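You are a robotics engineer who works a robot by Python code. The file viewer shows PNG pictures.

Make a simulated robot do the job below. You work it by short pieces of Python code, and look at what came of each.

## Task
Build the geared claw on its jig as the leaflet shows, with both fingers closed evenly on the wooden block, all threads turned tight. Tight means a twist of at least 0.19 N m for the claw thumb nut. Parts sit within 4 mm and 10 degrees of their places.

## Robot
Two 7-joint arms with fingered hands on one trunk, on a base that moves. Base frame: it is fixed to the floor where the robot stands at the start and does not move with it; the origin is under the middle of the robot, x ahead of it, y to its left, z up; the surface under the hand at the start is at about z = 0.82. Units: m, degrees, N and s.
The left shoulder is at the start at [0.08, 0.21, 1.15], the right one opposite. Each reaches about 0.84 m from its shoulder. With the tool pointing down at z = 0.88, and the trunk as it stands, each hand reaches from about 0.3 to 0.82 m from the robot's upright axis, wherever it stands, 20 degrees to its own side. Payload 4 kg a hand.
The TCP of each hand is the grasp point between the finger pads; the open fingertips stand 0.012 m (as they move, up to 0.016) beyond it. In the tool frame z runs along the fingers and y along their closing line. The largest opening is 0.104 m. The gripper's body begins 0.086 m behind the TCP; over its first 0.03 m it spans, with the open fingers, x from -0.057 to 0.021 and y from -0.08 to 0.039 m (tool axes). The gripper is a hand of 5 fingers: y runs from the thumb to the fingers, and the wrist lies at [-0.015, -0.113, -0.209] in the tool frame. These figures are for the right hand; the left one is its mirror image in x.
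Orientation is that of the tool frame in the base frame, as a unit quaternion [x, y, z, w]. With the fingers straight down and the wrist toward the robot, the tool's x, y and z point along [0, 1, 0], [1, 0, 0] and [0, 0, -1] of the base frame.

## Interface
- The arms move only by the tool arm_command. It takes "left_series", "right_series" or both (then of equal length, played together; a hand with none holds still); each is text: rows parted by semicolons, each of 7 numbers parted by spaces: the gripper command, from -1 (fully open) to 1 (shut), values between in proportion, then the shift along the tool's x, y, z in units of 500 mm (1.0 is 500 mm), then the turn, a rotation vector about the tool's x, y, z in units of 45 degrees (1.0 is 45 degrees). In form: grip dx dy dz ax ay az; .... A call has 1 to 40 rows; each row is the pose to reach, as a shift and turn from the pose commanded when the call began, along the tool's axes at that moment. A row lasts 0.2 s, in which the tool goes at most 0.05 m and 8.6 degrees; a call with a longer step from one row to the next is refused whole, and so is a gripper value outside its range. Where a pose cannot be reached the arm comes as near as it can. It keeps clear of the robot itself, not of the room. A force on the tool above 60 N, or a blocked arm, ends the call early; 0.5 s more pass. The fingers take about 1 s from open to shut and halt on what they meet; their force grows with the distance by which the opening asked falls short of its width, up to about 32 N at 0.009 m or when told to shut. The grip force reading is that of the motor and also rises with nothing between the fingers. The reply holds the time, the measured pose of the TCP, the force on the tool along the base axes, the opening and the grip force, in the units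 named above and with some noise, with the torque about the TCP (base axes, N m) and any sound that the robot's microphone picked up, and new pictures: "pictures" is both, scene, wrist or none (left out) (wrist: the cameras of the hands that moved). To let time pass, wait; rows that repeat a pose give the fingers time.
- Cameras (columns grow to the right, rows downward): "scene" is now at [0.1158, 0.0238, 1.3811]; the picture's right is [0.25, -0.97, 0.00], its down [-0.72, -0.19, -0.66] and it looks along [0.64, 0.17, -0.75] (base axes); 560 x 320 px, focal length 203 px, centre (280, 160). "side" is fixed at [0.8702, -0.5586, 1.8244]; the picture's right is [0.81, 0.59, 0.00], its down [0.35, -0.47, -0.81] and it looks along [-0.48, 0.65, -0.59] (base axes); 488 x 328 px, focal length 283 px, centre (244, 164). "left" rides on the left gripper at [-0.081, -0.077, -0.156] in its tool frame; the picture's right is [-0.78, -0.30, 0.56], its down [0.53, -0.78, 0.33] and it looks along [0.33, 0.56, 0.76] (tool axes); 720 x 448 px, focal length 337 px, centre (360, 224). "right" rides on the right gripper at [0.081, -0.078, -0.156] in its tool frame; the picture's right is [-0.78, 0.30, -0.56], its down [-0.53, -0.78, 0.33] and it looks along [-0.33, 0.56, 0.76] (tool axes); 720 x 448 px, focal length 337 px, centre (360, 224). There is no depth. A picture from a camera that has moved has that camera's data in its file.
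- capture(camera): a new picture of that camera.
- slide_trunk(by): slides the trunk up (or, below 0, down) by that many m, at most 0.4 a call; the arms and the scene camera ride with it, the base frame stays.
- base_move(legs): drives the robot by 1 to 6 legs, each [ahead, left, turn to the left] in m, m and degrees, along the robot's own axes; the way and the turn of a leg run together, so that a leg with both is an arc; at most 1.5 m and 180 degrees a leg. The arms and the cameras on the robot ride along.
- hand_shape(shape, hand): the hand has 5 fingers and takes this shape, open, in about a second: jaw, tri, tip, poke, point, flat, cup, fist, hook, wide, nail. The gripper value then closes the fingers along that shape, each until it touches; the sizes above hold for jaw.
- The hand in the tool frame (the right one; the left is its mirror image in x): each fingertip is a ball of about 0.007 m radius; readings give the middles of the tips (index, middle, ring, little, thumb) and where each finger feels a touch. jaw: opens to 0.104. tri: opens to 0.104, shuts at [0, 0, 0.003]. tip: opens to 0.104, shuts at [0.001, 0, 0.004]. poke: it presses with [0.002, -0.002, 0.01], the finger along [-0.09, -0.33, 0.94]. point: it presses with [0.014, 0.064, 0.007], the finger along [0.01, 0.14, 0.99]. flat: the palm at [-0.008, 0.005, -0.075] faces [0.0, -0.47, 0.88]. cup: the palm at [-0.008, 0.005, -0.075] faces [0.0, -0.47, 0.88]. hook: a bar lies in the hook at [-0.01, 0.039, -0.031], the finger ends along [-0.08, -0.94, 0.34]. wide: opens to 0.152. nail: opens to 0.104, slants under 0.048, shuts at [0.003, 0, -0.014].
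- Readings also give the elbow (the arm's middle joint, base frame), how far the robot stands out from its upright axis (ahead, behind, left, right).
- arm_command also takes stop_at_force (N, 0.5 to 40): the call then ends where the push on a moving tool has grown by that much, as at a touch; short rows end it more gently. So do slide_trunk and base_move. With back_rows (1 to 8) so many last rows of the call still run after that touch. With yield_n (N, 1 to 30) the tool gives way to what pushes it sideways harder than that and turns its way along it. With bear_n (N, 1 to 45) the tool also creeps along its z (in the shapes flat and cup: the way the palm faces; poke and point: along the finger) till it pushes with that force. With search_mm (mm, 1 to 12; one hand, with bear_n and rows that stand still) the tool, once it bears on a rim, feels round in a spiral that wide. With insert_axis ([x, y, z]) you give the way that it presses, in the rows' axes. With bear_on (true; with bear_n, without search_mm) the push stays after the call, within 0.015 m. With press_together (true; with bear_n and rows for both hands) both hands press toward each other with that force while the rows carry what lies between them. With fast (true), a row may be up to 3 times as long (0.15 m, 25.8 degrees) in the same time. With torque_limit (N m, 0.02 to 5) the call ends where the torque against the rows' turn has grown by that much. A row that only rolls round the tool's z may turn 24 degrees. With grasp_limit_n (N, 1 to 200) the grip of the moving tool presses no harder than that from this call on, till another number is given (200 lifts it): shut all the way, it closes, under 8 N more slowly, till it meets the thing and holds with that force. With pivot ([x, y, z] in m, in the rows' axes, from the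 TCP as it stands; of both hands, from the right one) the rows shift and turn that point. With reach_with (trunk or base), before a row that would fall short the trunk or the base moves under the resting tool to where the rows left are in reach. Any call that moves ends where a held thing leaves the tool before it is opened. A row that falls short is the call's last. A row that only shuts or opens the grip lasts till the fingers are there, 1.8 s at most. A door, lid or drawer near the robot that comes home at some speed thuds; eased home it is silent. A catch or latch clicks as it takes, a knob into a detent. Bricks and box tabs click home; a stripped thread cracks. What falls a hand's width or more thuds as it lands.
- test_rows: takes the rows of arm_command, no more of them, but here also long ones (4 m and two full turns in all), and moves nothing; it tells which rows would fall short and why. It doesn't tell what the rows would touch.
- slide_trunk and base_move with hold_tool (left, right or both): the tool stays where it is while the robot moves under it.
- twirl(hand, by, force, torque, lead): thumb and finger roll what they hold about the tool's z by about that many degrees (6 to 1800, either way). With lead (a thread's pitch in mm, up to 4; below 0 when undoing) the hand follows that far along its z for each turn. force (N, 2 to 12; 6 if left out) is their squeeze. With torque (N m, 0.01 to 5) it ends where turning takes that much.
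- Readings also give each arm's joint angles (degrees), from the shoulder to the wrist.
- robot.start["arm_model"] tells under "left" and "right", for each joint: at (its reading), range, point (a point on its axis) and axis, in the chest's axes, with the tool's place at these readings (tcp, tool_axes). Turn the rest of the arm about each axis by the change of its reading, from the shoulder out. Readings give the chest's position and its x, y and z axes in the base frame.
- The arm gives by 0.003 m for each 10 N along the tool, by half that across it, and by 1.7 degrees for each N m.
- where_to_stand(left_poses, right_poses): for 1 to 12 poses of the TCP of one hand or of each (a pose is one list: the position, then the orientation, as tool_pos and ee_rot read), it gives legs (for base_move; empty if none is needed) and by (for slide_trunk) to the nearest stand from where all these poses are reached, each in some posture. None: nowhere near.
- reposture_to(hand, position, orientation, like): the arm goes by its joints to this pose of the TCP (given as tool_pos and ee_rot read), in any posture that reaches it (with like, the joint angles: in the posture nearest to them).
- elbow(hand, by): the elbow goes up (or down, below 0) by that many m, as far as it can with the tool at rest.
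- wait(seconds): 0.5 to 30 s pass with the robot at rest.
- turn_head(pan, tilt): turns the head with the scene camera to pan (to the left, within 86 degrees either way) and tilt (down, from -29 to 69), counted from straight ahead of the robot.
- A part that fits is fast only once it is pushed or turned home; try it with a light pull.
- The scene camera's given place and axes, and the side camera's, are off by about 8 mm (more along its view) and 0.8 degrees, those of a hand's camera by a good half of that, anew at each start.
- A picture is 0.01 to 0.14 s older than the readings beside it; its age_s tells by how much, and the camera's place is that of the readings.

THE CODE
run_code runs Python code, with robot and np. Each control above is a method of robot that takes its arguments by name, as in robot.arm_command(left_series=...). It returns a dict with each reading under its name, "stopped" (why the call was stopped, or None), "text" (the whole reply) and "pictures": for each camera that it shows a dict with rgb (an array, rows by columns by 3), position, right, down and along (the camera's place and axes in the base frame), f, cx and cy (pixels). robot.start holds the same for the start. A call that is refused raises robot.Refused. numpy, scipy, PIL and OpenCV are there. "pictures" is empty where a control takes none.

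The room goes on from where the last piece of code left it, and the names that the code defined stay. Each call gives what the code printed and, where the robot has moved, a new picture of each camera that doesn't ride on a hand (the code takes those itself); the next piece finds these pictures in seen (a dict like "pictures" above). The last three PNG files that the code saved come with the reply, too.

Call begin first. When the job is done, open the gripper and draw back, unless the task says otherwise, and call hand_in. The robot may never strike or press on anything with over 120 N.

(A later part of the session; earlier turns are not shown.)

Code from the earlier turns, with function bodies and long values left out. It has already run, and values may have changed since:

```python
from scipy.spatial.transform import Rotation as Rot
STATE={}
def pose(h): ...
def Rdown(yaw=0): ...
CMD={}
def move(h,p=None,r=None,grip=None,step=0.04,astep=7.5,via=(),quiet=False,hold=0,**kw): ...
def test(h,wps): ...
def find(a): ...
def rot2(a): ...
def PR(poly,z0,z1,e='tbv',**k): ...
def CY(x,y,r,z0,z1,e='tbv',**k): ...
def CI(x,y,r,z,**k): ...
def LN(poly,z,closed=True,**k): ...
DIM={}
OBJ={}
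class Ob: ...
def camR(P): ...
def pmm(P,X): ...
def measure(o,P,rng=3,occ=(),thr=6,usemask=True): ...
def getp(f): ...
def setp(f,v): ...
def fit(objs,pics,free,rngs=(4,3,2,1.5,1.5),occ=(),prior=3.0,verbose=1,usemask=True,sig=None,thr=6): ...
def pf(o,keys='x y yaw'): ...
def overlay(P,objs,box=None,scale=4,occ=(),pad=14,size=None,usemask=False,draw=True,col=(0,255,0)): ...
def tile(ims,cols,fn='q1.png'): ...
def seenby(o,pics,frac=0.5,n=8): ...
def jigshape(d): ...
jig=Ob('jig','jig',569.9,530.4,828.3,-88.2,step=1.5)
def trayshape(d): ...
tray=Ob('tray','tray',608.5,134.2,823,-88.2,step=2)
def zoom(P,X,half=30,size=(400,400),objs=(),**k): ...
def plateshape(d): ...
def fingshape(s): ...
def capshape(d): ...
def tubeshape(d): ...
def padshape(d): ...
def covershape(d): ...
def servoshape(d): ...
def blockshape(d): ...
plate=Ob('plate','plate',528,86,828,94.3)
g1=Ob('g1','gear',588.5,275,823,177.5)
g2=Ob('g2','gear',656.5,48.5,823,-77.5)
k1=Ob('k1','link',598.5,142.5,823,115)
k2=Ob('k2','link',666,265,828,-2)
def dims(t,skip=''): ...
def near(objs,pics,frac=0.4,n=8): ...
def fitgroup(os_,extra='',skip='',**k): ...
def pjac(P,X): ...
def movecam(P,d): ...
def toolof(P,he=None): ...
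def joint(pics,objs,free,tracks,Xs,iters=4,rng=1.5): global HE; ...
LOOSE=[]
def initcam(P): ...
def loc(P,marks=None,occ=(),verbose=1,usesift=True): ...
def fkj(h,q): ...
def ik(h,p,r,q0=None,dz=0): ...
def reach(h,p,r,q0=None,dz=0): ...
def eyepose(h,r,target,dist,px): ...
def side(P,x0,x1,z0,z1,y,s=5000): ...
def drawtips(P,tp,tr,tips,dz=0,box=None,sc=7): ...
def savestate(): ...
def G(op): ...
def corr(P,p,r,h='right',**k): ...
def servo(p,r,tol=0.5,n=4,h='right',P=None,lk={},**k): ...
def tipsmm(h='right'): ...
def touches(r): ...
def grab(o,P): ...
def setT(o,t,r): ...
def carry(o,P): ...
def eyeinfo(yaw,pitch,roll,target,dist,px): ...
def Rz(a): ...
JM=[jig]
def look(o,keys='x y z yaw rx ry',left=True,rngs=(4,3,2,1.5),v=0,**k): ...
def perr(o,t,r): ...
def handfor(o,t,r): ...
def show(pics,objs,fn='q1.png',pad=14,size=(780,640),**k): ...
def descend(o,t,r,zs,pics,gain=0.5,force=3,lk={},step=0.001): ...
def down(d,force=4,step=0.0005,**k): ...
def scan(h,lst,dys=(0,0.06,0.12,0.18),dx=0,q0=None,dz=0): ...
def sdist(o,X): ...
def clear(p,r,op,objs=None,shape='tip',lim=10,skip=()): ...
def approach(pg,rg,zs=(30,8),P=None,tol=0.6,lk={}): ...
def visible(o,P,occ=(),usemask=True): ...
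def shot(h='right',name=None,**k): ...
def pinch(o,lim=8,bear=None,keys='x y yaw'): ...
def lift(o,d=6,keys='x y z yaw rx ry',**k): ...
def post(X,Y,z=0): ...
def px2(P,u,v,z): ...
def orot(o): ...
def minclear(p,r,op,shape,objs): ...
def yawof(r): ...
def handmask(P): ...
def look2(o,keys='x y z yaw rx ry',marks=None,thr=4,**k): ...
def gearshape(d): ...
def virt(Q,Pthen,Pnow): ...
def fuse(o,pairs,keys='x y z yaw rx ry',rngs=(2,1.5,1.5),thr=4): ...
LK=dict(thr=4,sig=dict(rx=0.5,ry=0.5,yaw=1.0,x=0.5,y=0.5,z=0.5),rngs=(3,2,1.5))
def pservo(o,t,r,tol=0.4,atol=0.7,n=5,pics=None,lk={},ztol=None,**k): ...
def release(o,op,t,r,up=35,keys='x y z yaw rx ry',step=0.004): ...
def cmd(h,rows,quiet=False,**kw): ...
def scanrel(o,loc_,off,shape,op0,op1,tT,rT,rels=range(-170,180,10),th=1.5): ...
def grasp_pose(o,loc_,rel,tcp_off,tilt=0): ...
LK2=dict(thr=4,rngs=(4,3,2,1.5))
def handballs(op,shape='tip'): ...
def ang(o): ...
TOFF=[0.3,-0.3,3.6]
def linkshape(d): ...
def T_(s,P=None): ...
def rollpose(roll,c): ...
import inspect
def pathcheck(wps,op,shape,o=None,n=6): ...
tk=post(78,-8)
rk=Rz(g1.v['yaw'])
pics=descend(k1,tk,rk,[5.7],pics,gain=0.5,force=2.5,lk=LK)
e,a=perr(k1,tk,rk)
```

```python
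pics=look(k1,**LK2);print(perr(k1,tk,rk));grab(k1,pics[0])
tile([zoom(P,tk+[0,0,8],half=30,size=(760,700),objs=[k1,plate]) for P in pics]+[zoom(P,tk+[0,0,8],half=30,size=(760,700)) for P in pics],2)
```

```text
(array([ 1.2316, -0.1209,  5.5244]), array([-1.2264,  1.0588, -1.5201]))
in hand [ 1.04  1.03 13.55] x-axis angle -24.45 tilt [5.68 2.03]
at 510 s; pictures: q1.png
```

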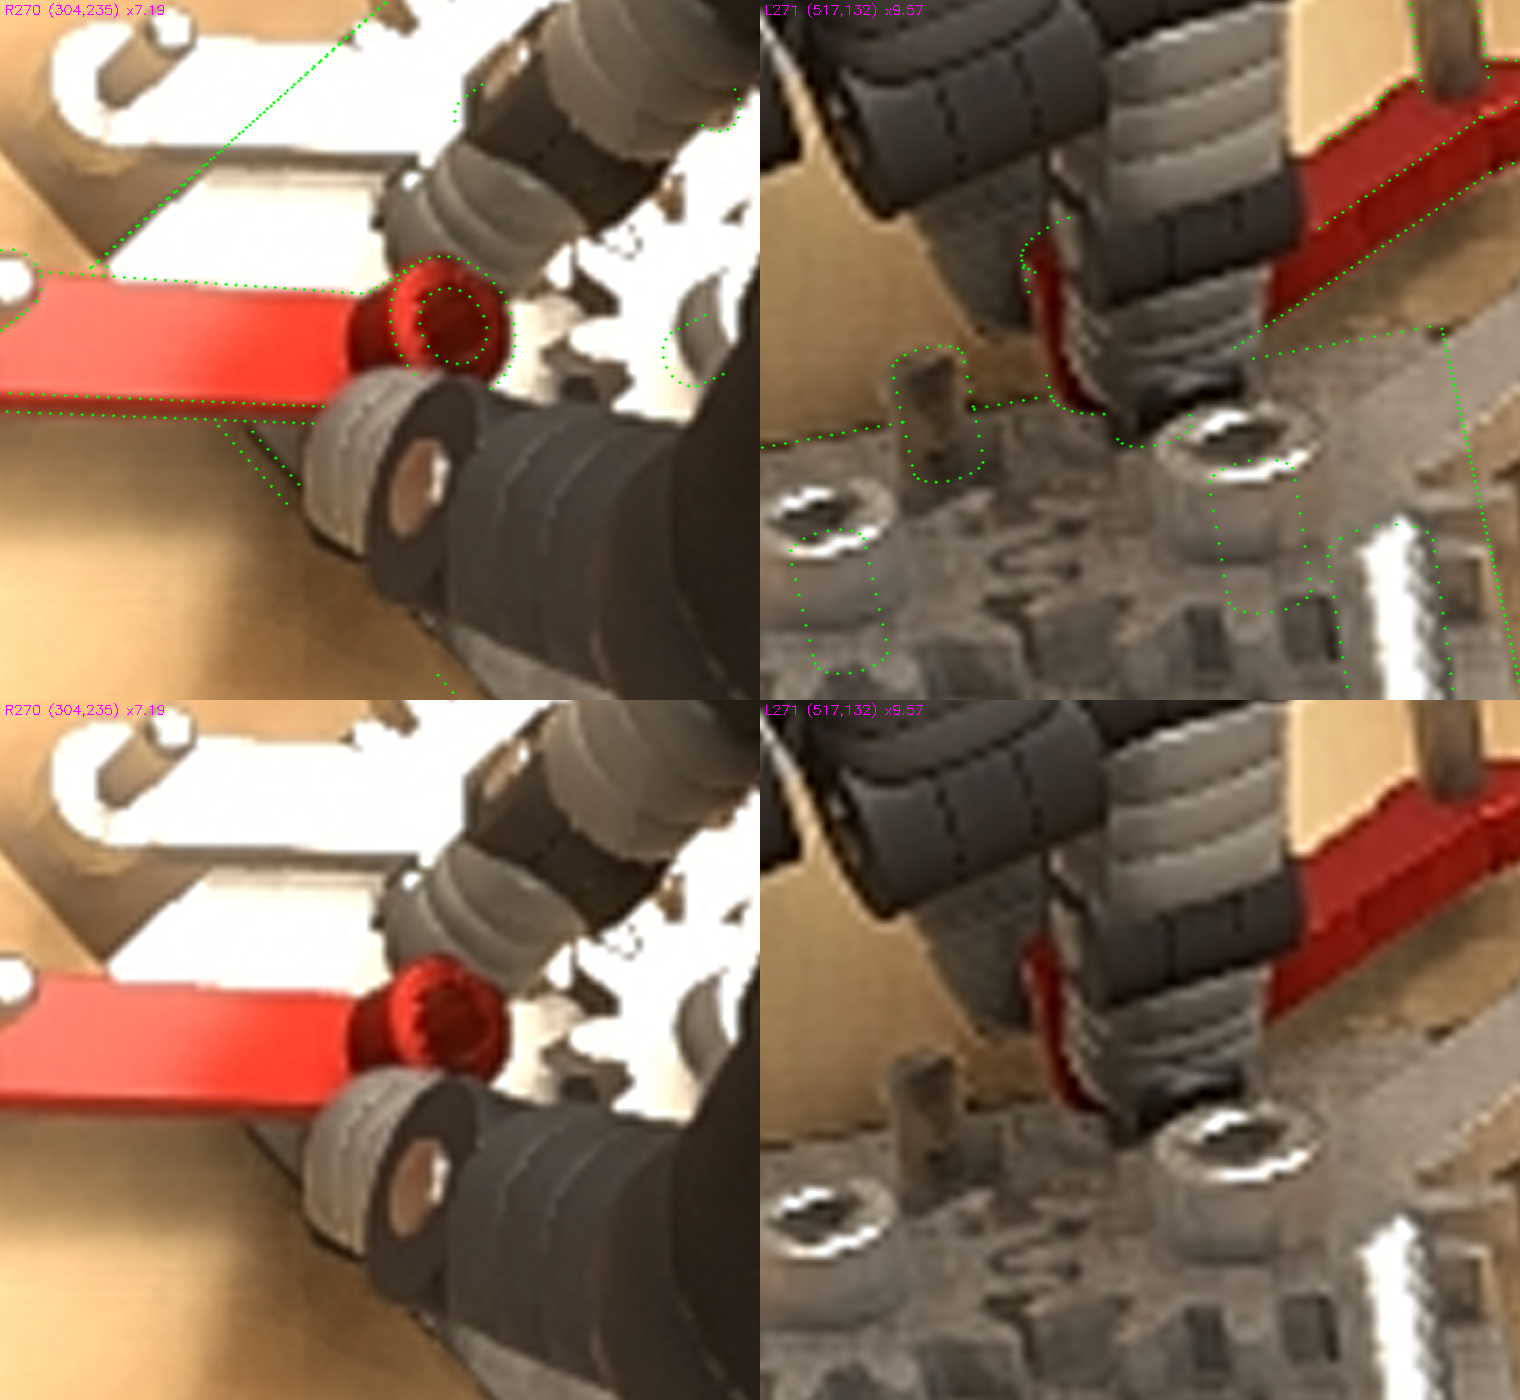

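```python
move('right',grip=G(15),hold=3,quiet=True)
move('right',CMD['right'][0]+[0,0,0.010],step=0.002,quiet=True)
move('right',CMD['right'][0]+[0,0,0.03],step=0.01,hold=1)
k1.v.update(x=tk[0],y=tk[1],z=tk[2],rx=0,ry=0)
P=shot(occ=[k1,plate,g1,g2],marks=[jig,tray],verbose=1);Q=shot('left',marks=[jig,tray],occ=[k1,plate,g1,g2],verbose=1)
print(plate.v)
fit([plate],[P,Q],pf(plate,'x y yaw'),occ=[g1,g2,k1],thr=4)
fit([k1],[P,Q],pf(k1,'x y z yaw rx ry'),rngs=(8,5,3,2,1.5),occ=JM,thr=4)
fit([g1,g2],[P,Q],pf(g1,'x y yaw')+pf(g2,'x y yaw'),occ=[plate,k1],thr=4)
print(post(78,-8),post(48,-15),post(48,15),ang(g1),ang(g2),ang(k1))
show([P,Q],[k1,plate,g1,g2],pad=10,usemask=True)
```

```text
R t=514 p=[0.5676 0.4496 0.9002] yaw=114.6 z=[-0.122 -0.031 -0.992] F=[-0.5, -0.4, 0.2] T=[-0.01, 0.02, -0.02] op=0.0151 gf=0.1
loc R272: edges 709 (0.15) pts 0 (0.00) tool=[569.17 450.71 900.77] sd=[0.1  0.07 0.12] | -meas [1.6 1.1 0.6] [ 0.04 -0.03  0.06] | -cmd [ 1.7 -0.3  1.5] [ 0.01 -0.16  0.19]
loc L273: edges 2235 (0.15) pts 103 (0.32) tool=[655.26 617.37 886.63] sd=[0.06 0.12 0.12] | -meas [ 0.3 -0.3 -0.6] [-0.09  0.01  0.09] | -cmd [ 1.   1.3 -1. ] [ 0.    0.03 -0.02]
{'x': 570.3659620302159, 'y': 530.6772923993323, 'z': 837.4942398020027, 'yaw': -88.62034601441233, 'rx': 0, 'ry': 0}
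n=742 med=0.36 | plate.x=570.18(0.05) plate.y=531.05(0.06) plate.yaw=-88.02(0.07)
n=489 med=0.16 | k1.x=565.28(0.09) k1.y=452.34(0.08) k1.z=841.89(0.09) k1.yaw=-133.99(0.15) k1.rx=-0.69(0.37) k1.ry=-0.18(0.37)
n=1208 med=0.26 | g1.x=556.91(0.05) g1.y=482.45(0.06) g1.yaw=-128.59(0.11) g2.x=586.66(0.06) g2.y=483.40(0.07) g2.yaw=-46.16(0.15)
[564.8776 452.8213 841.4942] [556.8442 482.5612 841.4942] [586.8263 483.5989 841.4942] -40.574016340157755 41.85836874833947 -45.970068361547845
at 514 s; pictures: scene, side, q1.png
```

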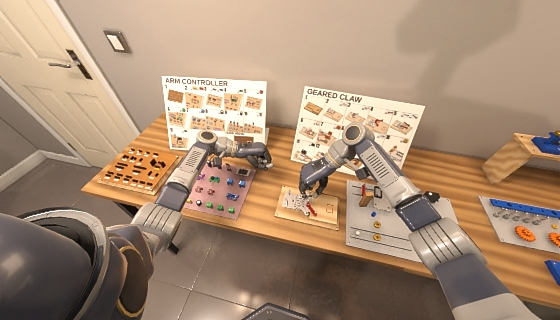

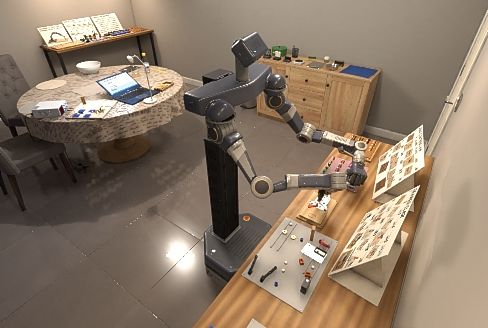

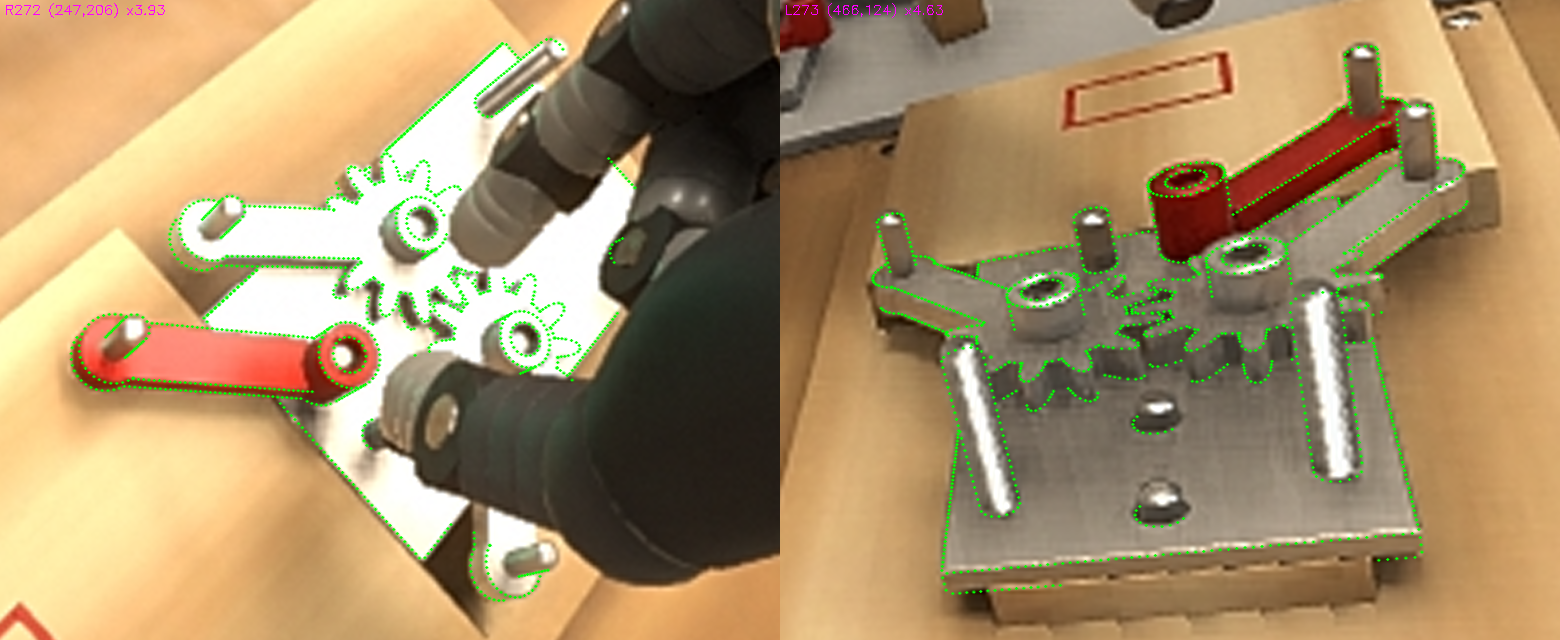

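```python
k1.v.update(z=plate.v['z']+4.3,rx=0,ry=0)
if k1 not in JM: JM.append(k1)
tk2=post(78,8);rk2=Rz(g2.v['yaw'])
scanrel(k2,(0,0,9.7),TOFF,'tip',20,(6,15),tk2+[0,0,5],rk2,rels=range(-175,180,5),th=0)
print([o.name for o in LOOSE])
```

```text
rel  -40 pick yaw  -43 1.6 block:ring | place yaw  -86 -0.8 g2:tnail | own 3.2
rel  -35 pick yaw  -38 3.9 block:ring | place yaw  -81 -0.7 g2:tnail | own 1.9
rel  -30 pick yaw  -33 1.8 block:thumb | place yaw  -76 -0.8 g2:tnail | own 0.6
rel  125 pick yaw  122 8.7 block:index | place yaw   79 -0.9 g2:inail | own 5.9
['k2', 'c1', 'c2', 'c3', 'c4', 's1', 's2', 'n1', 'n2', 'd1', 'd2', 'cover', 'servo', 'block', 'plate', 'g1', 'g2']
at 514 s; pictures: none, as the robot has not moved
```

```python
for o in (plate,g1,g2):
    if o in LOOSE: LOOSE.remove(o)
def scanlow(o,loc_,off,shape,op0,op1,tT,rT,rels,zs=np.arange(0,12,0.5),tilt=0):
    others=[q for q in OBJ.values() if q is not o]
    for rel in rels:
        p_,r_=grasp_pose(o,loc_,rel,off,tilt);a=minclear(p_,r_,op0,shape,[q for q in others if q is not tray]);y0=yawof(r_);own=minclear(p_,r_,op0,shape,[o]);tr=minclear(p_,r_,op0,shape,[tray])
        old=dict(o.v);zz=None
        for z in zs:
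            setT(o,tT+[0,0,z],rT);p2,r2=grasp_pose(o,loc_,rel,off,tilt);b=min(minclear(p2,r2,op,shape,JM) for op in op1)
            if b[0]>0.3: zz=z;break
        o.v.update(old)
        print('rel %4d pick yaw %4.0f %.1f %s tray %.1f | place yaw %4.0f z %s %s | own %.1f'%(rel,y0,*a,tr[0],yawof(r2),zz,b[1],own[0]))
scanlow(k2,(0,0,9.7),TOFF,'tip',18,(6,14),tk2,rk2,list(range(50,150,5))+list(range(-140,-25,10)))
```

```text
rel   50 pick yaw   47 2.4 block:thumb tray 4.5 | place yaw    4 z None k1:tnail | own 1.7
rel   55 pick yaw   52 4.9 block:thumb tray 3.4 | place yaw    9 z None k1:tnail | own 2.5
rel   60 pick yaw   57 7.4 block:thumb tray 2.3 | place yaw   14 z None k1:tnail | own 3.1
rel   65 pick yaw   62 10.0 block:thumb tray 1.5 | place yaw   19 z None k1:tnail | own 3.1
rel   70 pick yaw   67 12.5 block:thumb tray 1.3 | place yaw   24 z None k1:tnail | own 3.1
rel   75 pick yaw   72 12.0 cover:thumb tray 1.3 | place yaw   29 z None k1:tnail | own 3.1
rel   80 pick yaw   77 11.0 cover:thumb tray 1.3 | place yaw   34 z None k1:tnail | own 3.1
rel   85 pick yaw   82 10.3 cover:thumb tray 1.3 | place yaw   39 z None k1:tnail | own 3.1
rel   90 pick yaw   87 9.8 cover:thumb tray 1.3 | place yaw   44 z None k1:tnail | own 3.1
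rel   95 pick yaw   92 9.7 cover:thumb tray 1.3 | place yaw   49 z 10.0 k1:thumb | own 3.1
rel  100 pick yaw   97 9.9 cover:thumb tray 1.3 | place yaw   54 z 9.0 k1:thumb | own 3.1
rel  105 pick yaw  102 10.2 cover:thumb tray 1.6 | place yaw   59 z 7.5 k1:thumb | own 3.1
rel  110 pick yaw  107 10.6 cover:thumb tray 1.6 | place yaw   64 z 6.5 g2:inail | own 3.1
rel  115 pick yaw  112 11.2 cover:thumb tray 1.6 | place yaw   69 z 6.5 g2:inail | own 3.1
rel  120 pick yaw  117 11.7 block:index tray 1.6 | place yaw   74 z 6.5 g2:inail | own 2.8
rel  125 pick yaw  122 8.6 block:index tray 1.8 | place yaw   79 z 6.5 g2:inail | own 2.1
rel  130 pick yaw  127 5.6 block:index tray 2.6 | place yaw   84 z 6.5 g2:inail | own 1.3
rel  135 pick yaw  132 2.6 block:index tray 3.7 | place yaw   89 z 6.5 g2:inail | own 0.4
rel  140 pick yaw  137 -0.3 block:index tray 4.7 | place yaw   94 z 6.5 g2:inail | own -0.5
rel  145 pick yaw  142 -2.9 block:index tray 5.1 | place yaw   99 z 6.5 g2:inail | own -1.3
rel -140 pick yaw -143 -14.3 block:ring tray 5.4 | place yaw  174 z None k1:inail | own -0.1
rel -130 pick yaw -133 -14.0 block:ring tray 4.5 | place yaw -176 z None k1:inail | own 1.6
rel -120 pick yaw -123 -11.2 block:ring tray 2.3 | place yaw -166 z None k1:inail | own 3.0
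rel -110 pick yaw -113 -12.3 block:little tray 1.6 | place yaw -156 z None k1:inail | own 3.1
rel -100 pick yaw -103 -13.1 block:little tray 1.6 | place yaw -146 z None k1:inail | own 3.1
rel  -90 pick yaw  -93 -13.4 block:little tray 1.4 | place yaw -136 z None k1:inail | own 3.1
rel  -80 pick yaw  -83 -11.1 block:little tray 1.3 | place yaw -126 z 8.5 k1:index | own 3.1
rel  -70 pick yaw  -73 -9.8 block:little tray 1.3 | place yaw -116 z 6.5 g2:tnail | own 3.1
rel  -60 pick yaw  -63 -4.7 block:little tray 1.3 | place yaw -106 z 6.5 g2:tnail | own 3.1
rel  -50 pick yaw  -53 -2.8 block:ring tray 2.0 | place yaw  -96 z 6.5 g2:tnail | own 2.1
rel  -40 pick yaw  -43 1.6 block:ring tray 4.2 | place yaw  -86 z 6.5 g2:tnail | own 0.4
rel  -30 pick yaw  -33 1.9 block:thumb tray 5.8 | place yaw  -76 z 6.5 g2:tnail | own -1.3
at 514 s; pictures: none, as the robot has not moved
```

```python
pg,rg=grasp_pose(k2,(0,0,9.7),118,TOFF);print(pg,yawof(rg))
p0=pose('right')[0]*1000;r0=CMD['right'][1]
wps=[(p0,r0),([580,430,940],Rdown(115)),([pg[0],pg[1]+30,945],rg),([pg[0],pg[1],935],rg),(pg+[0,0,45],rg),(pg+[0,0,20],rg),(pg,rg)]
pathcheck(wps,18,'tip')
print(test('right',[(np.array(p)/1000,r) for p,r in wps[1:]]))
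```

```text
[667.8383 264.8353 846.0071] 114.82477427584264
[580 430 940] 115 hand (np.float64(33.5), 'k1:inail') part (99, '')
[668. 295. 945.] 115 hand (np.float64(45.6), 'block:tnail') part (99, '')
[668. 265. 935.] 115 hand (np.float64(33.3), 'block:inail') part (99, '')
[668. 265. 891.] 115 hand (np.float64(19.4), 'block:index') part (99, '')
[668. 265. 866.] 115 hand (np.float64(12.1), 'k2:thumb') part (99, '')
[668. 265. 846.] 115 hand (np.float64(1.6), 'tray:tnail') part (99, '')
every row is in reach
right fingertips at the last pose, as now bent (base frame): [[0.661, 0.279, 0.843], [0.677, 0.265, 0.895], [0.693, 0.269, 0.902], [0.705, 0.273, 0.909], [0.674, 0.251, 0.843]]
at 514 s; pictures: scene, side
```

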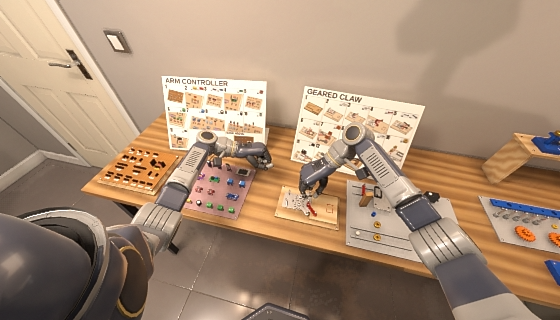

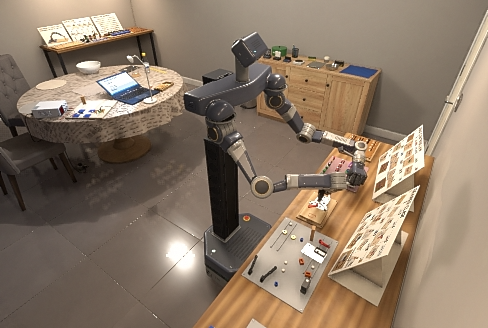

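```python
for p,r in wps[1:4]:
    res=move('right',np.array(p)/1000,r,grip=G(18),step=0.03,astep=6,quiet=True)
move('right',(pg+[0,0,55])/1000,rg,step=0.01,hold=1,stop_at_force=4)
P=shot(occ=[k2]);Q=shot('left',marks=JM+[tray],verbose=0)
print(k2.v)
show([P,Q],[k2],pad=60,usemask=True)
```

```text
R t=519 p=[0.668  0.2638 0.9008] yaw=115.2 z=[-0.001  0.006 -1.   ] F=[0.2, -0.3, 1.3] T=[-0.01, -0.01, 0.01] op=0.0199 gf=0.1
loc R274: edges 3432 (0.18) pts 46 (0.21) tool=[668.45 264.73 900.89] sd=[0.04 0.03 0.05] | -meas [0.4 0.9 0.1] [ 0.12 -0.    0.02] | -cmd [ 0.6 -0.1 -0.1] [0.45 0.07 0.38]
{'x': np.float64(667.6919416891609), 'y': np.float64(264.43707170044746), 'z': np.float64(832.7070981997865), 'yaw': -3.175225724157361, 'rx': 0, 'ry': 0}
at 519 s; pictures: scene, side, q1.png
```

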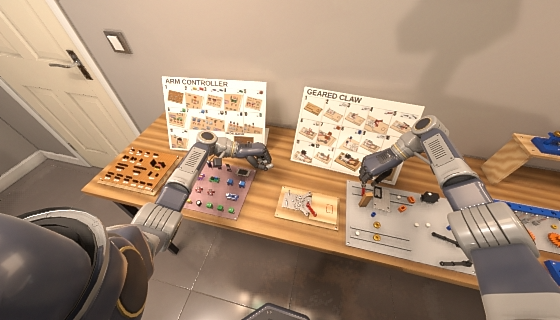

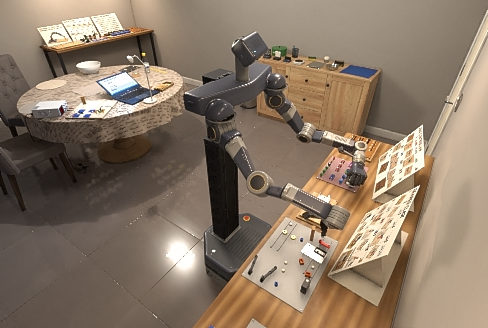

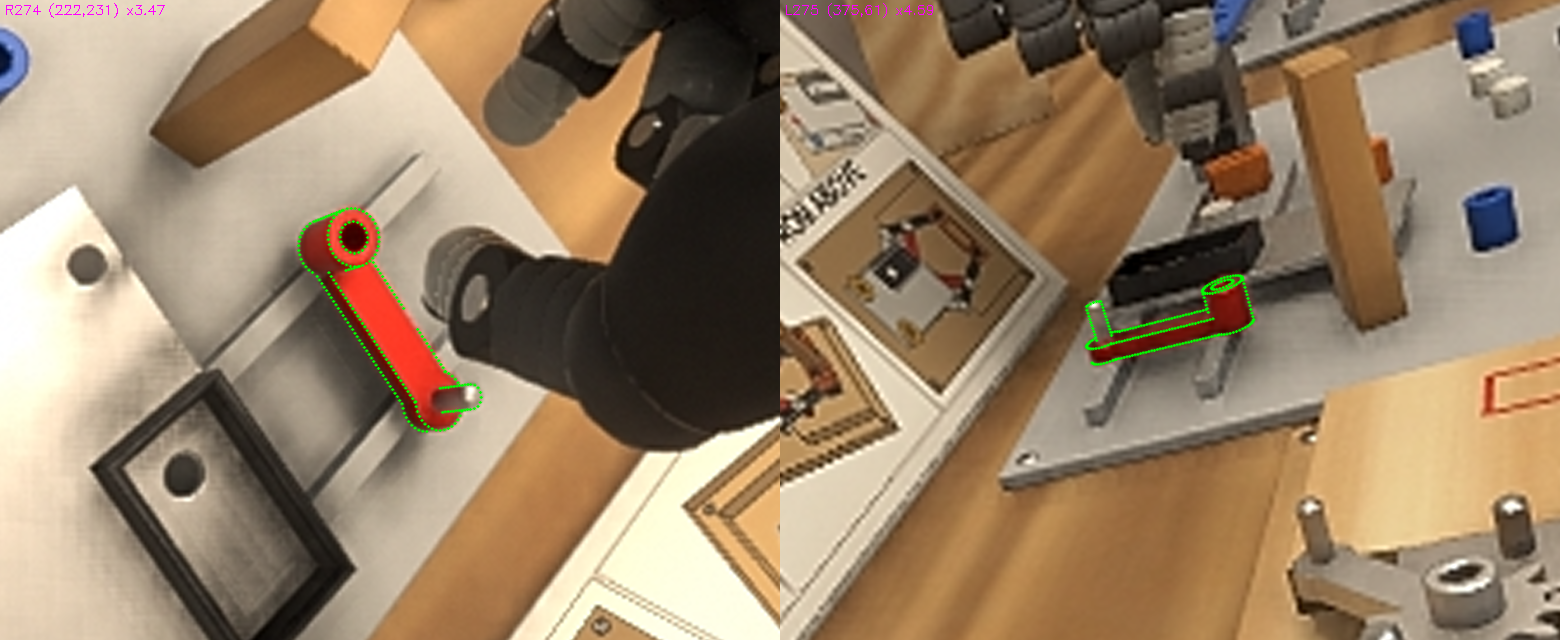

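```python
fit([k2],[P,Q],pf(k2,'x y z yaw'),thr=4)
TOFF2=np.array([0.6,0.3,3.6])
pg,rg=grasp_pose(k2,(0,0,9.6),118,TOFF2)
P=approach(pg,rg,zs=(25,9),P=P,tol=0.5,lk=dict(occ=[k2]))
P=servo(pg,rg,tol=0.45,P=P,n=4,step=0.002,stop_at_force=2.5,lk=dict(occ=[k2]))
print(tipsmm())
Q=shot('left',marks=JM+[tray],verbose=0)
show([P,Q],[k2],pad=30,usemask=True)
```

```text
n=508 med=0.17 | k2.x=667.71(0.07) k2.y=264.44(0.09) k2.z=832.77(0.09) k2.yaw=-3.25(0.20)
servo 1 err [0.5  0.1  0.37] [-0.11  0.02 -0.08] F [0.2, 0.4, -0.3]
servo 2 err [0.29 1.36 0.55] [-0.08 -0.03 -0.07] F [0.0, -0.5, 1.3]
servo 3 err [0.27 0.49 1.4 ] [-0.1   0.29 -0.11] F [0.9, -0.3, -0.7]
[[0.9, 16.0, 4.4], [-8.6, -4.3, -47.3], [-0.3, -16.6, 3.2]]
at 528 s; pictures: scene, side, q1.png
```

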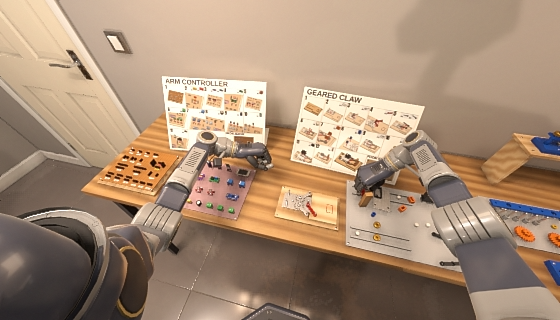

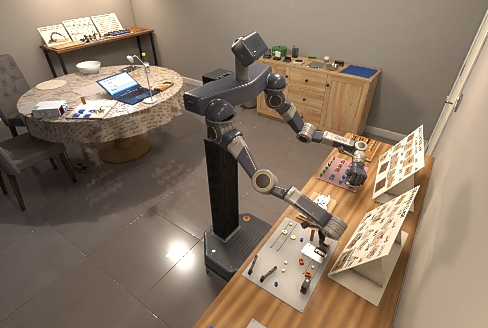

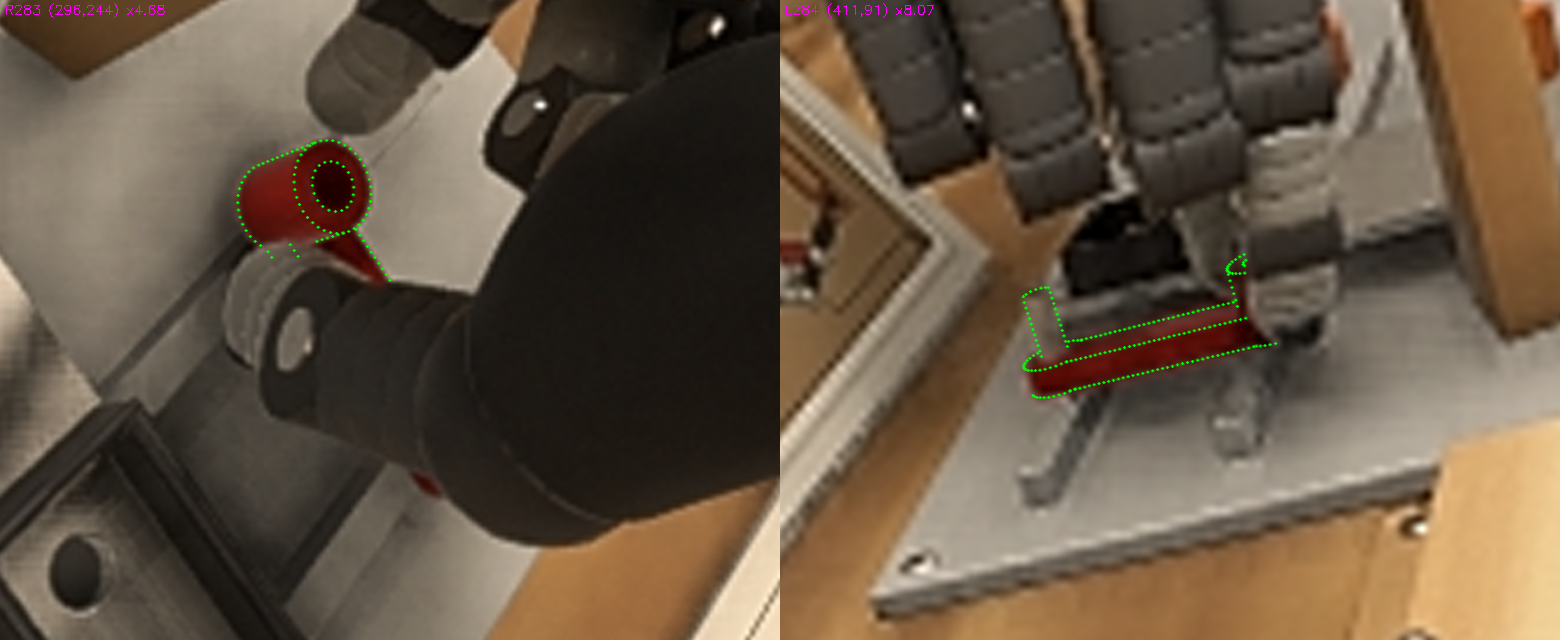

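```python
def servo2(p,r,tol=(0.45,0.45,0.5),n=8,P=None,lk={},verbose=1,**k):
    p=np.array(p,float);tol=np.array(tol)
    if P is None: P=shot(verbose=0,**lk)
    B=[P['vp']*1000-CMD['right'][0]*1000]
    for i in range(n):
        e=P['vp']*1000-p;a=np.degrees((P['vr']*r.inv()).as_rotvec())
        if (np.abs(e)<tol).all() and np.abs(a).max()<0.6: break
        w=0.7**np.arange(len(B))[::-1];b=(np.array(B)*w[:,None]).sum(0)/w.sum()
        rr=Rot.from_rotvec(-np.radians(a)*(1 if np.abs(a).max()>1 else 0.5))*CMD['right'][1]
        res=move('right',(p-b)/1000,rr,**{'hold':1,'quiet':True,'step':0.002,'stop_at_force':2.5,**k});P=shot(verbose=0,**lk)
        B.append(P['vp']*1000-CMD['right'][0]*1000)
        if verbose>1: print('   bias',np.round(B[-1],2),'err',np.round(P['vp']*1000-p,2))
        if res.get('stopped'): print('stopped',res['stopped']);break
    if verbose: print('servo2',i,'err',np.round(P['vp']*1000-p,2),np.round(np.degrees((P['vr']*r.inv()).as_rotvec()),2),'F',STATE['right_force'])
    return P
P=servo2(pg,rg,P=P,lk=dict(occ=[k2]),verbose=2)
```

```text
bias [1.05 0.78 1.52] err [ 0.72 -0.21 -0.3 ]
   bias [-0.18  0.63  1.47] err [-0.93 -0.24 -0.17]
   bias [-0.06  0.7   1.35] err [-0.39 -0.06 -0.22]
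servo2 3 err [-0.39 -0.06 -0.22] [-0.02 -0.19 -0.1 ] F [0.0, 0.7, -0.5]
at 530 s; pictures: scene, side
```

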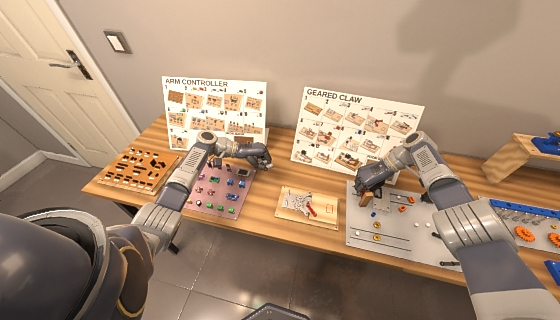

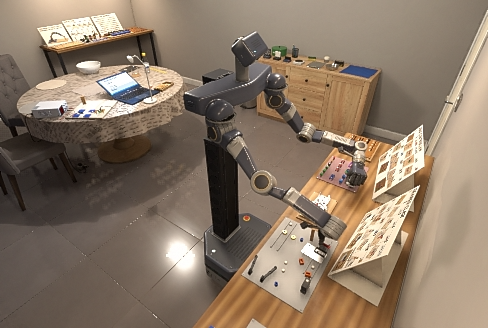

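```python
P=pinch(k2,4.5)
P=lift(k2,5)
print(STATE['right_opening'])
```

```text
R t=532 p=[0.6668 0.2642 0.8452] yaw=114.6 z=[ 0.003 -0.005 -1.   ] F=[-0.4, -0.1, -0.5] T=[0.0, 0.02, -0.03] op=0.0097 gf=4.1
[[1.2, 10.2, 2.7], [-8.7, -4.0, -55.3], [0.4, -11.9, 3.2]] ['right_touch: [[0.001, 0.005, 0.004], -, -, -, [-0.0003, -0.0064, 0.0035]]']
loc R288: edges 2949 (0.22) pts 0 (0.00) tool=[667.96 264.38 845.6 ] sd=[0.02 0.03 0.06] | -meas [1.2 0.2 0.4] [0.3  0.01 0.05] | -cmd [-0.1  0.7  1.2] [ 0.35 -0.02 -0.01]
n=84 med=0.20 | k2.x=667.56(0.09) k2.y=264.24(0.13) k2.yaw=0.79(1.80)
in hand [ 0.46  0.06 12.83] x-axis angle -156.14 tilt [-0.15 -0.09]
R t=533 p=[0.6678 0.2658 0.8497] yaw=114.6 z=[ 0.003 -0.005 -1.   ] F=[0.8, 0.7, 0.7] T=[0.01, 0.0, -0.05] op=0.0097 gf=4.4
[[1.2, 10.2, 2.7], [-9.3, -2.6, -55.9], [0.4, -11.9, 3.2]] ['right_touch: [[0.0014, 0.0048, 0.0046], -, -, -, [-0.0004, -0.006, 0.0028]]']
loc R289: edges 2955 (0.23) pts 11 (0.35) tool=[668.17 265.1  849.81] sd=[0.02 0.03 0.06] | -meas [ 0.4 -0.7  0.1] [0.28 0.01 0.04] | -cmd [0.1 1.4 0.4] [ 0.34 -0.02 -0.03]
n=84 med=0.19 | k2.x=667.41(0.23) k2.y=264.65(0.55) k2.z=836.73(0.65) k2.yaw=1.90(2.57) k2.rx=-2.73(1.48) k2.ry=2.51(0.98)
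in hand [ 0.92 -0.07 13.08] x-axis angle -157.21 tilt [-3.56  1.33]
0.0097
at 533 s; pictures: scene, side, q1.png
```

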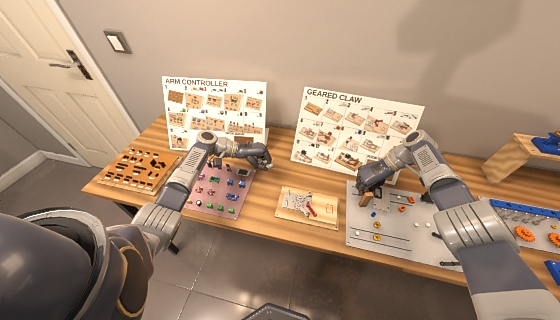

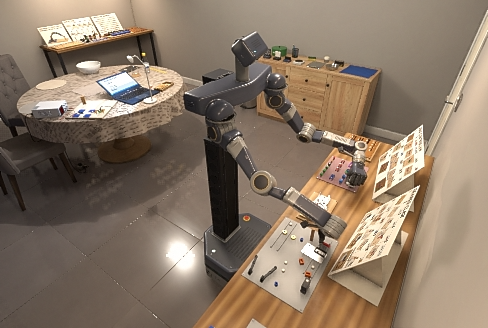

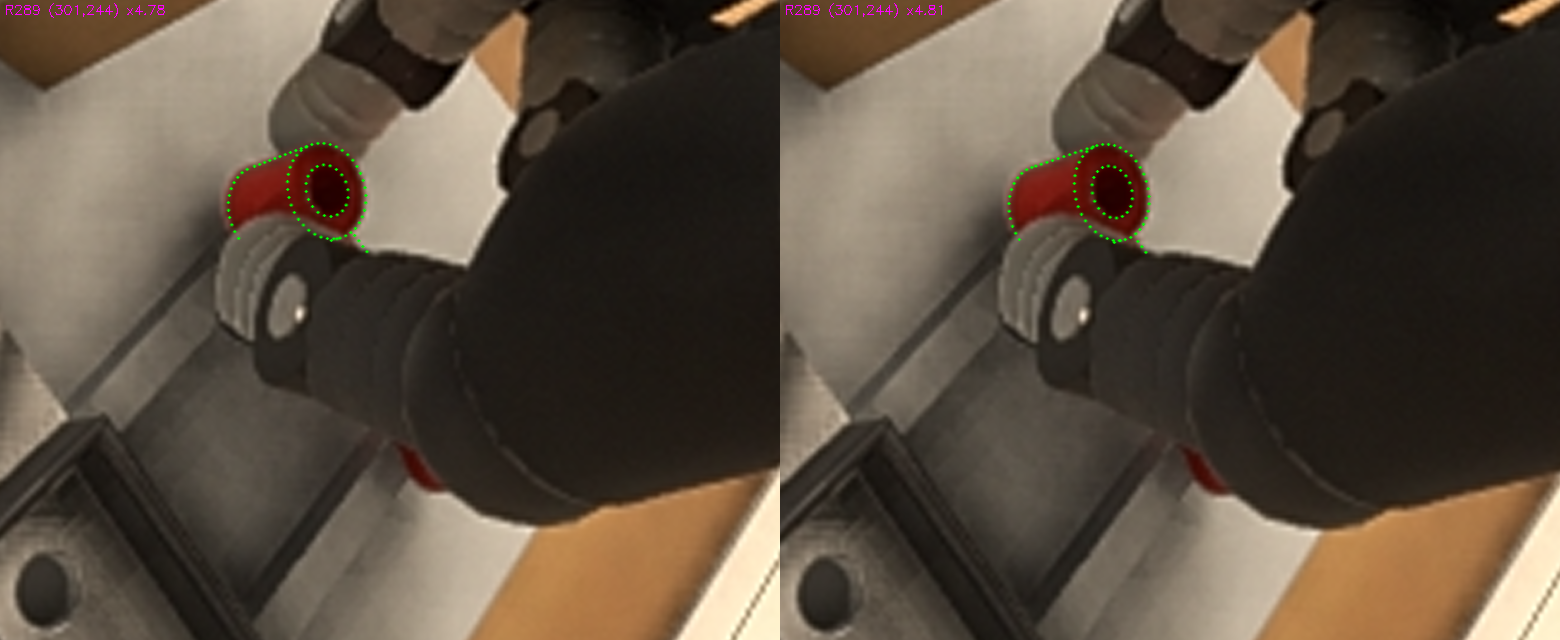

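```python
move('right',CMD['right'][0]+[0.002,0,0.010],step=0.003,hold=1)
P,Q=look2(k2)
pk,hk=handfor(k2,tk2,rk2);print(pk,yawof(hk))
p0=pose('right')[0]*1000;r0=CMD['right'][1]
wps=[(p0,r0),([675,300,866],r0),([675,350,872],Rdown(100)),([630,420,882],hk),(pk+[0,0,28],hk)]
pathcheck(wps,12,'tip',k2)
print(test('right',[(np.array(p)/1000,r) for p,r in wps[1:]]))
show([P,Q],[k2],pad=30,usemask=True)
```

```text
R t=534 p=[0.6699 0.265  0.8602] yaw=114.6 z=[ 0.003 -0.005 -1.   ] F=[0.1, -0.4, -0.3] T=[0.03, -0.01, 0.03] op=0.0097 gf=4.2
n=266 med=0.28 | k2.x=669.77(0.17) k2.y=263.61(0.28) k2.z=847.27(0.26) k2.yaw=2.37(1.27) k2.rx=-4.32(1.05) k2.ry=1.56(0.55)
in hand [ 0.78 -0.43 13.15] x-axis angle -157.64 tilt [-3.37  3.14]
[580.7555 453.0997 854.676 ] 66.21852810872473
[675 300 866] 115 hand (np.float64(15.6), 'tray:inail') part (np.float64(14.5), 'tray')
[675 350 872] 100 hand (np.float64(22.4), 'tray:tnail') part (np.float64(20.3), 'tray')
[630 420 882] 66 hand (np.float64(25.4), 'jig:tnail') part (np.float64(26.0), 'jig')
[581. 453. 883.] 66 hand (np.float64(10.8), 'g2:inail') part (np.float64(14.4), 'k1')
every row is in reach
right fingertips at the last pose, as now bent (base frame): [[0.583, 0.463, 0.88], [0.582, 0.445, 0.94], [0.596, 0.437, 0.948], [0.604, 0.43, 0.954], [0.575, 0.442, 0.88]]
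at 534 s; pictures: scene, side, q1.png
```

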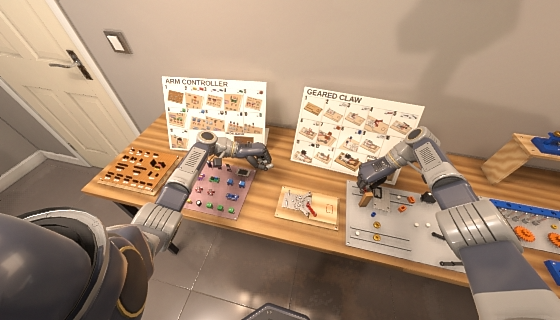

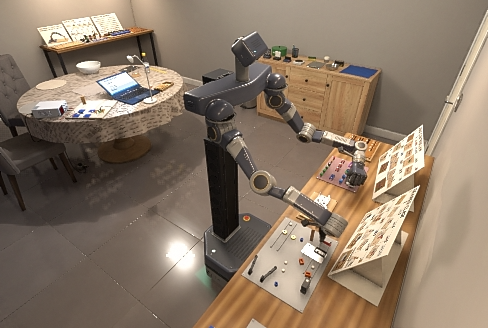

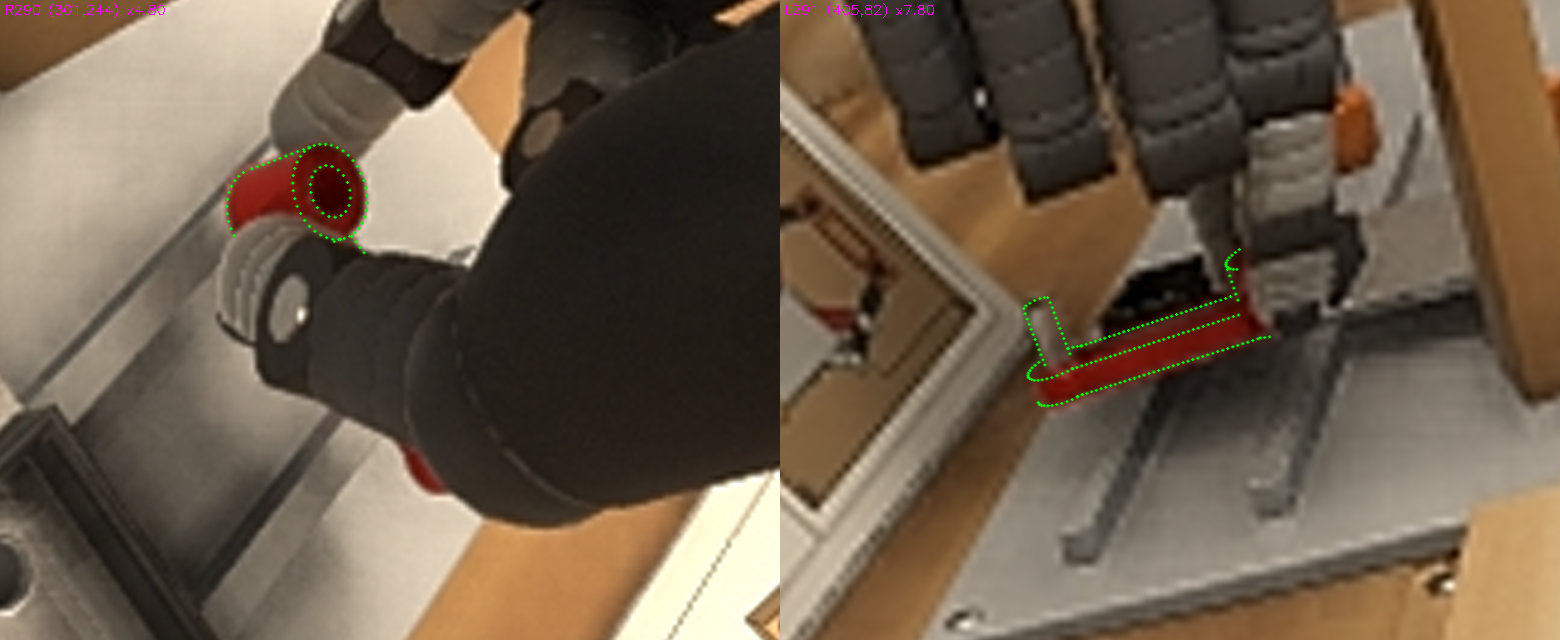

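```python
for p,r in wps[1:-1]:
    res=move('right',np.array(p)/1000,r,step=0.012,astep=5,quiet=True)
pairs=[]
for dy in (45,0):
    p_,r_=handfor(k2,tk2+[0,0,27],Rz(g2.v['yaw']+dy))
    print(minclear(p_,r_,12,'tip',JM))
    move('right',p_/1000,r_,step=0.012,astep=5,hold=1,quiet=True)
    pr=look(k2,**LK2);grab(k2,pr[0]);pairs.append(pr)
L=fuse(k2,pairs)
tile([overlay(P,[k2],size=(700,480),pad=30,usemask=True) for P in L],2,'q2.png')
print(perr(k2,tk2,rk2),STATE['right_opening'])
```

```text
(np.float64(17.9), 'k1:inail')
in hand [ 1.86 -0.5  13.07] x-axis angle -155.65 tilt [-6.32  1.3 ]
(np.float64(16.2), 'g2:inail')
in hand [ 1.91 -0.3  13.27] x-axis angle -155.23 tilt [-6.52  0.43]
n=473 med=0.22 | k2.x=580.35(0.11) k2.y=453.97(0.10) k2.z=870.14(0.08) k2.yaw=-46.02(0.23) k2.rx=0.61(0.48) k2.ry=0.33(0.46)
in hand [ 1.92 -0.47 13.11] x-axis angle -155.41 tilt [-6.51  1.23]
(array([-0.5165,  0.5991, 28.6412]), array([0.6137, 0.328 , 0.1434])) 0.009
at 544 s; pictures: scene, side, q2.png
```

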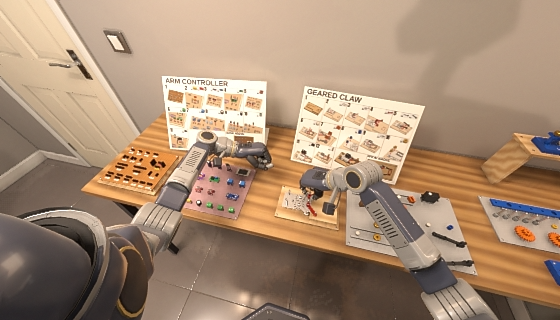

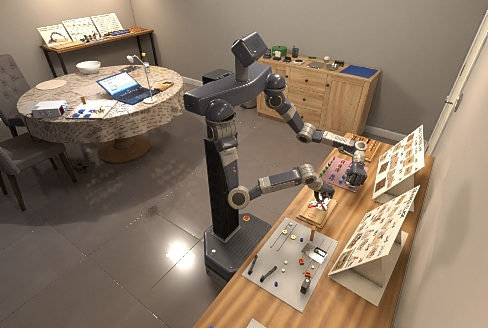

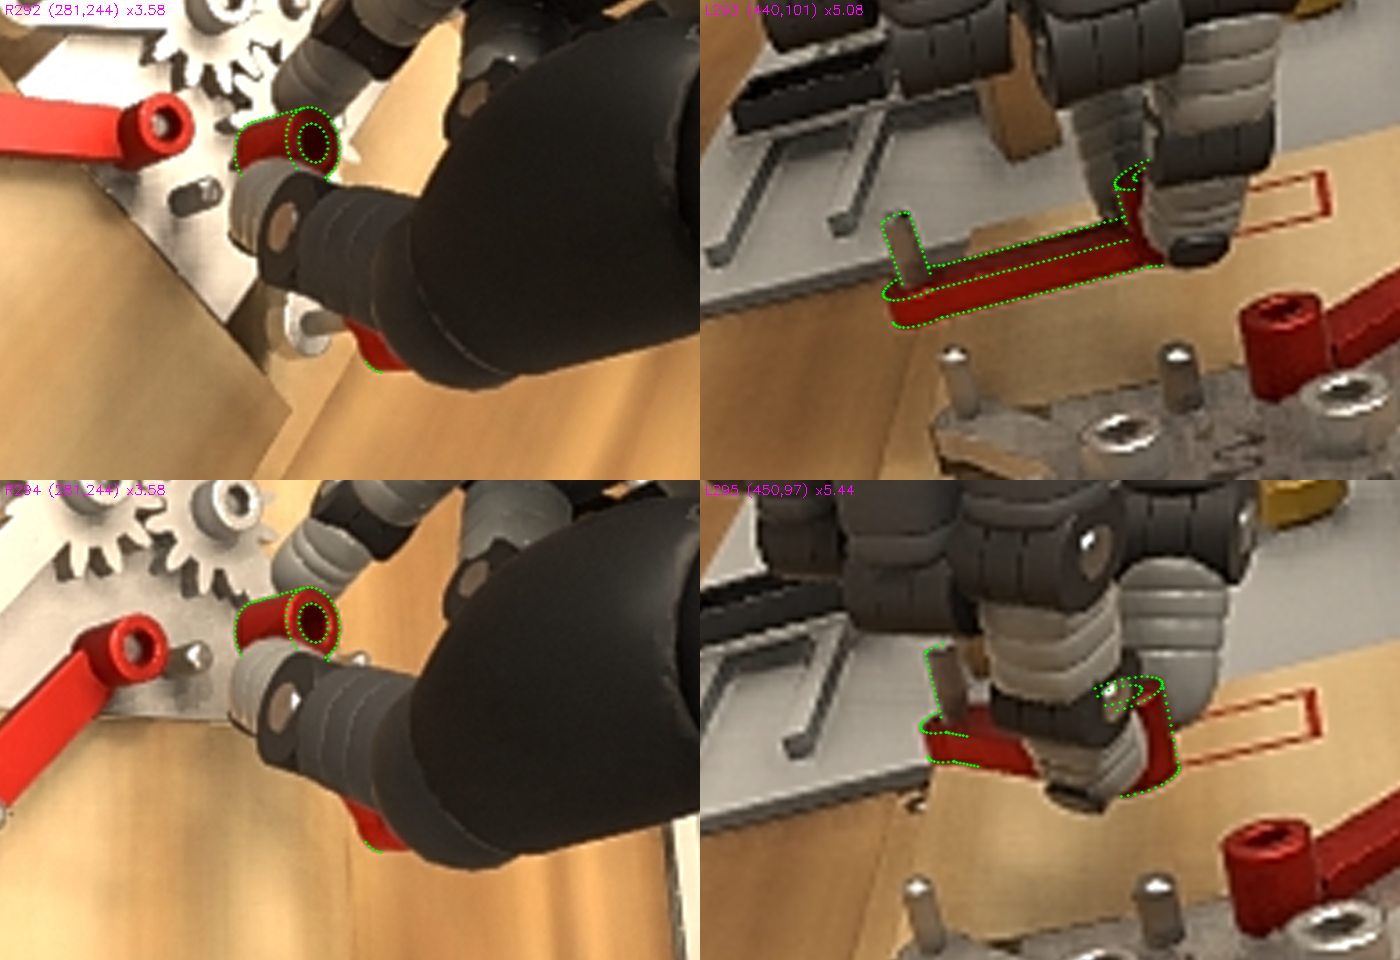

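```python
def replate(pics,occ=(),v=0):
    for P in pics: loc(P,marks=[jig,tray],occ=list(occ)+[o for o in JM if o is not jig],verbose=v)
    fit([plate],pics,pf(plate,'x y yaw'),occ=list(occ)+[o for o in JM if o not in(jig,plate)],thr=4,rngs=(2,1.5,1.5))
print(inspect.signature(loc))
replate(pairs[1],[k2])
tk2=post(78,8);print(tk2, post(DIM['plate']['lx'],8))
pics=look(k2,**LK)
pics=pservo(k2,tk2+[0,0,13.5],rk2,tol=0.35,atol=0.9,n=6,pics=pics,lk=LK,step=0.003,stop_at_force=2)
grab(k2,pics[0]);print(minclear(pics[0]['vp']*1000,pics[0]['vr'],10,'tip',JM))
show(pics,[k2,plate],pad=0,usemask=True)
```

```text
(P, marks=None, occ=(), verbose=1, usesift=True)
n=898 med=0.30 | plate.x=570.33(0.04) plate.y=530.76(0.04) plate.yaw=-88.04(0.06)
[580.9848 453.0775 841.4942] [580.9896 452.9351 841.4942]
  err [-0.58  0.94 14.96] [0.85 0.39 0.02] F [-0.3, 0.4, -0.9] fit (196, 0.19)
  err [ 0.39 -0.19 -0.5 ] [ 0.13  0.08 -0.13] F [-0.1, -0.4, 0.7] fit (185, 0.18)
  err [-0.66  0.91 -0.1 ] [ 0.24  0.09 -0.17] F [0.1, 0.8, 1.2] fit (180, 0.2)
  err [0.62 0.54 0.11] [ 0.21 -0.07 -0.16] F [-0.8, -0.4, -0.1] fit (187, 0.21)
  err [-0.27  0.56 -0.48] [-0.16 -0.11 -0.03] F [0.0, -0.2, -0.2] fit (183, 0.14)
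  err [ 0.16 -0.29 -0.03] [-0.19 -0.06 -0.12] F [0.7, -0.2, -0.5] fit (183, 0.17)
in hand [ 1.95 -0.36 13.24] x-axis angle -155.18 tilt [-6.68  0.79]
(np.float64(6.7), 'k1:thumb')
at 548 s; pictures: scene, side, q1.png
```

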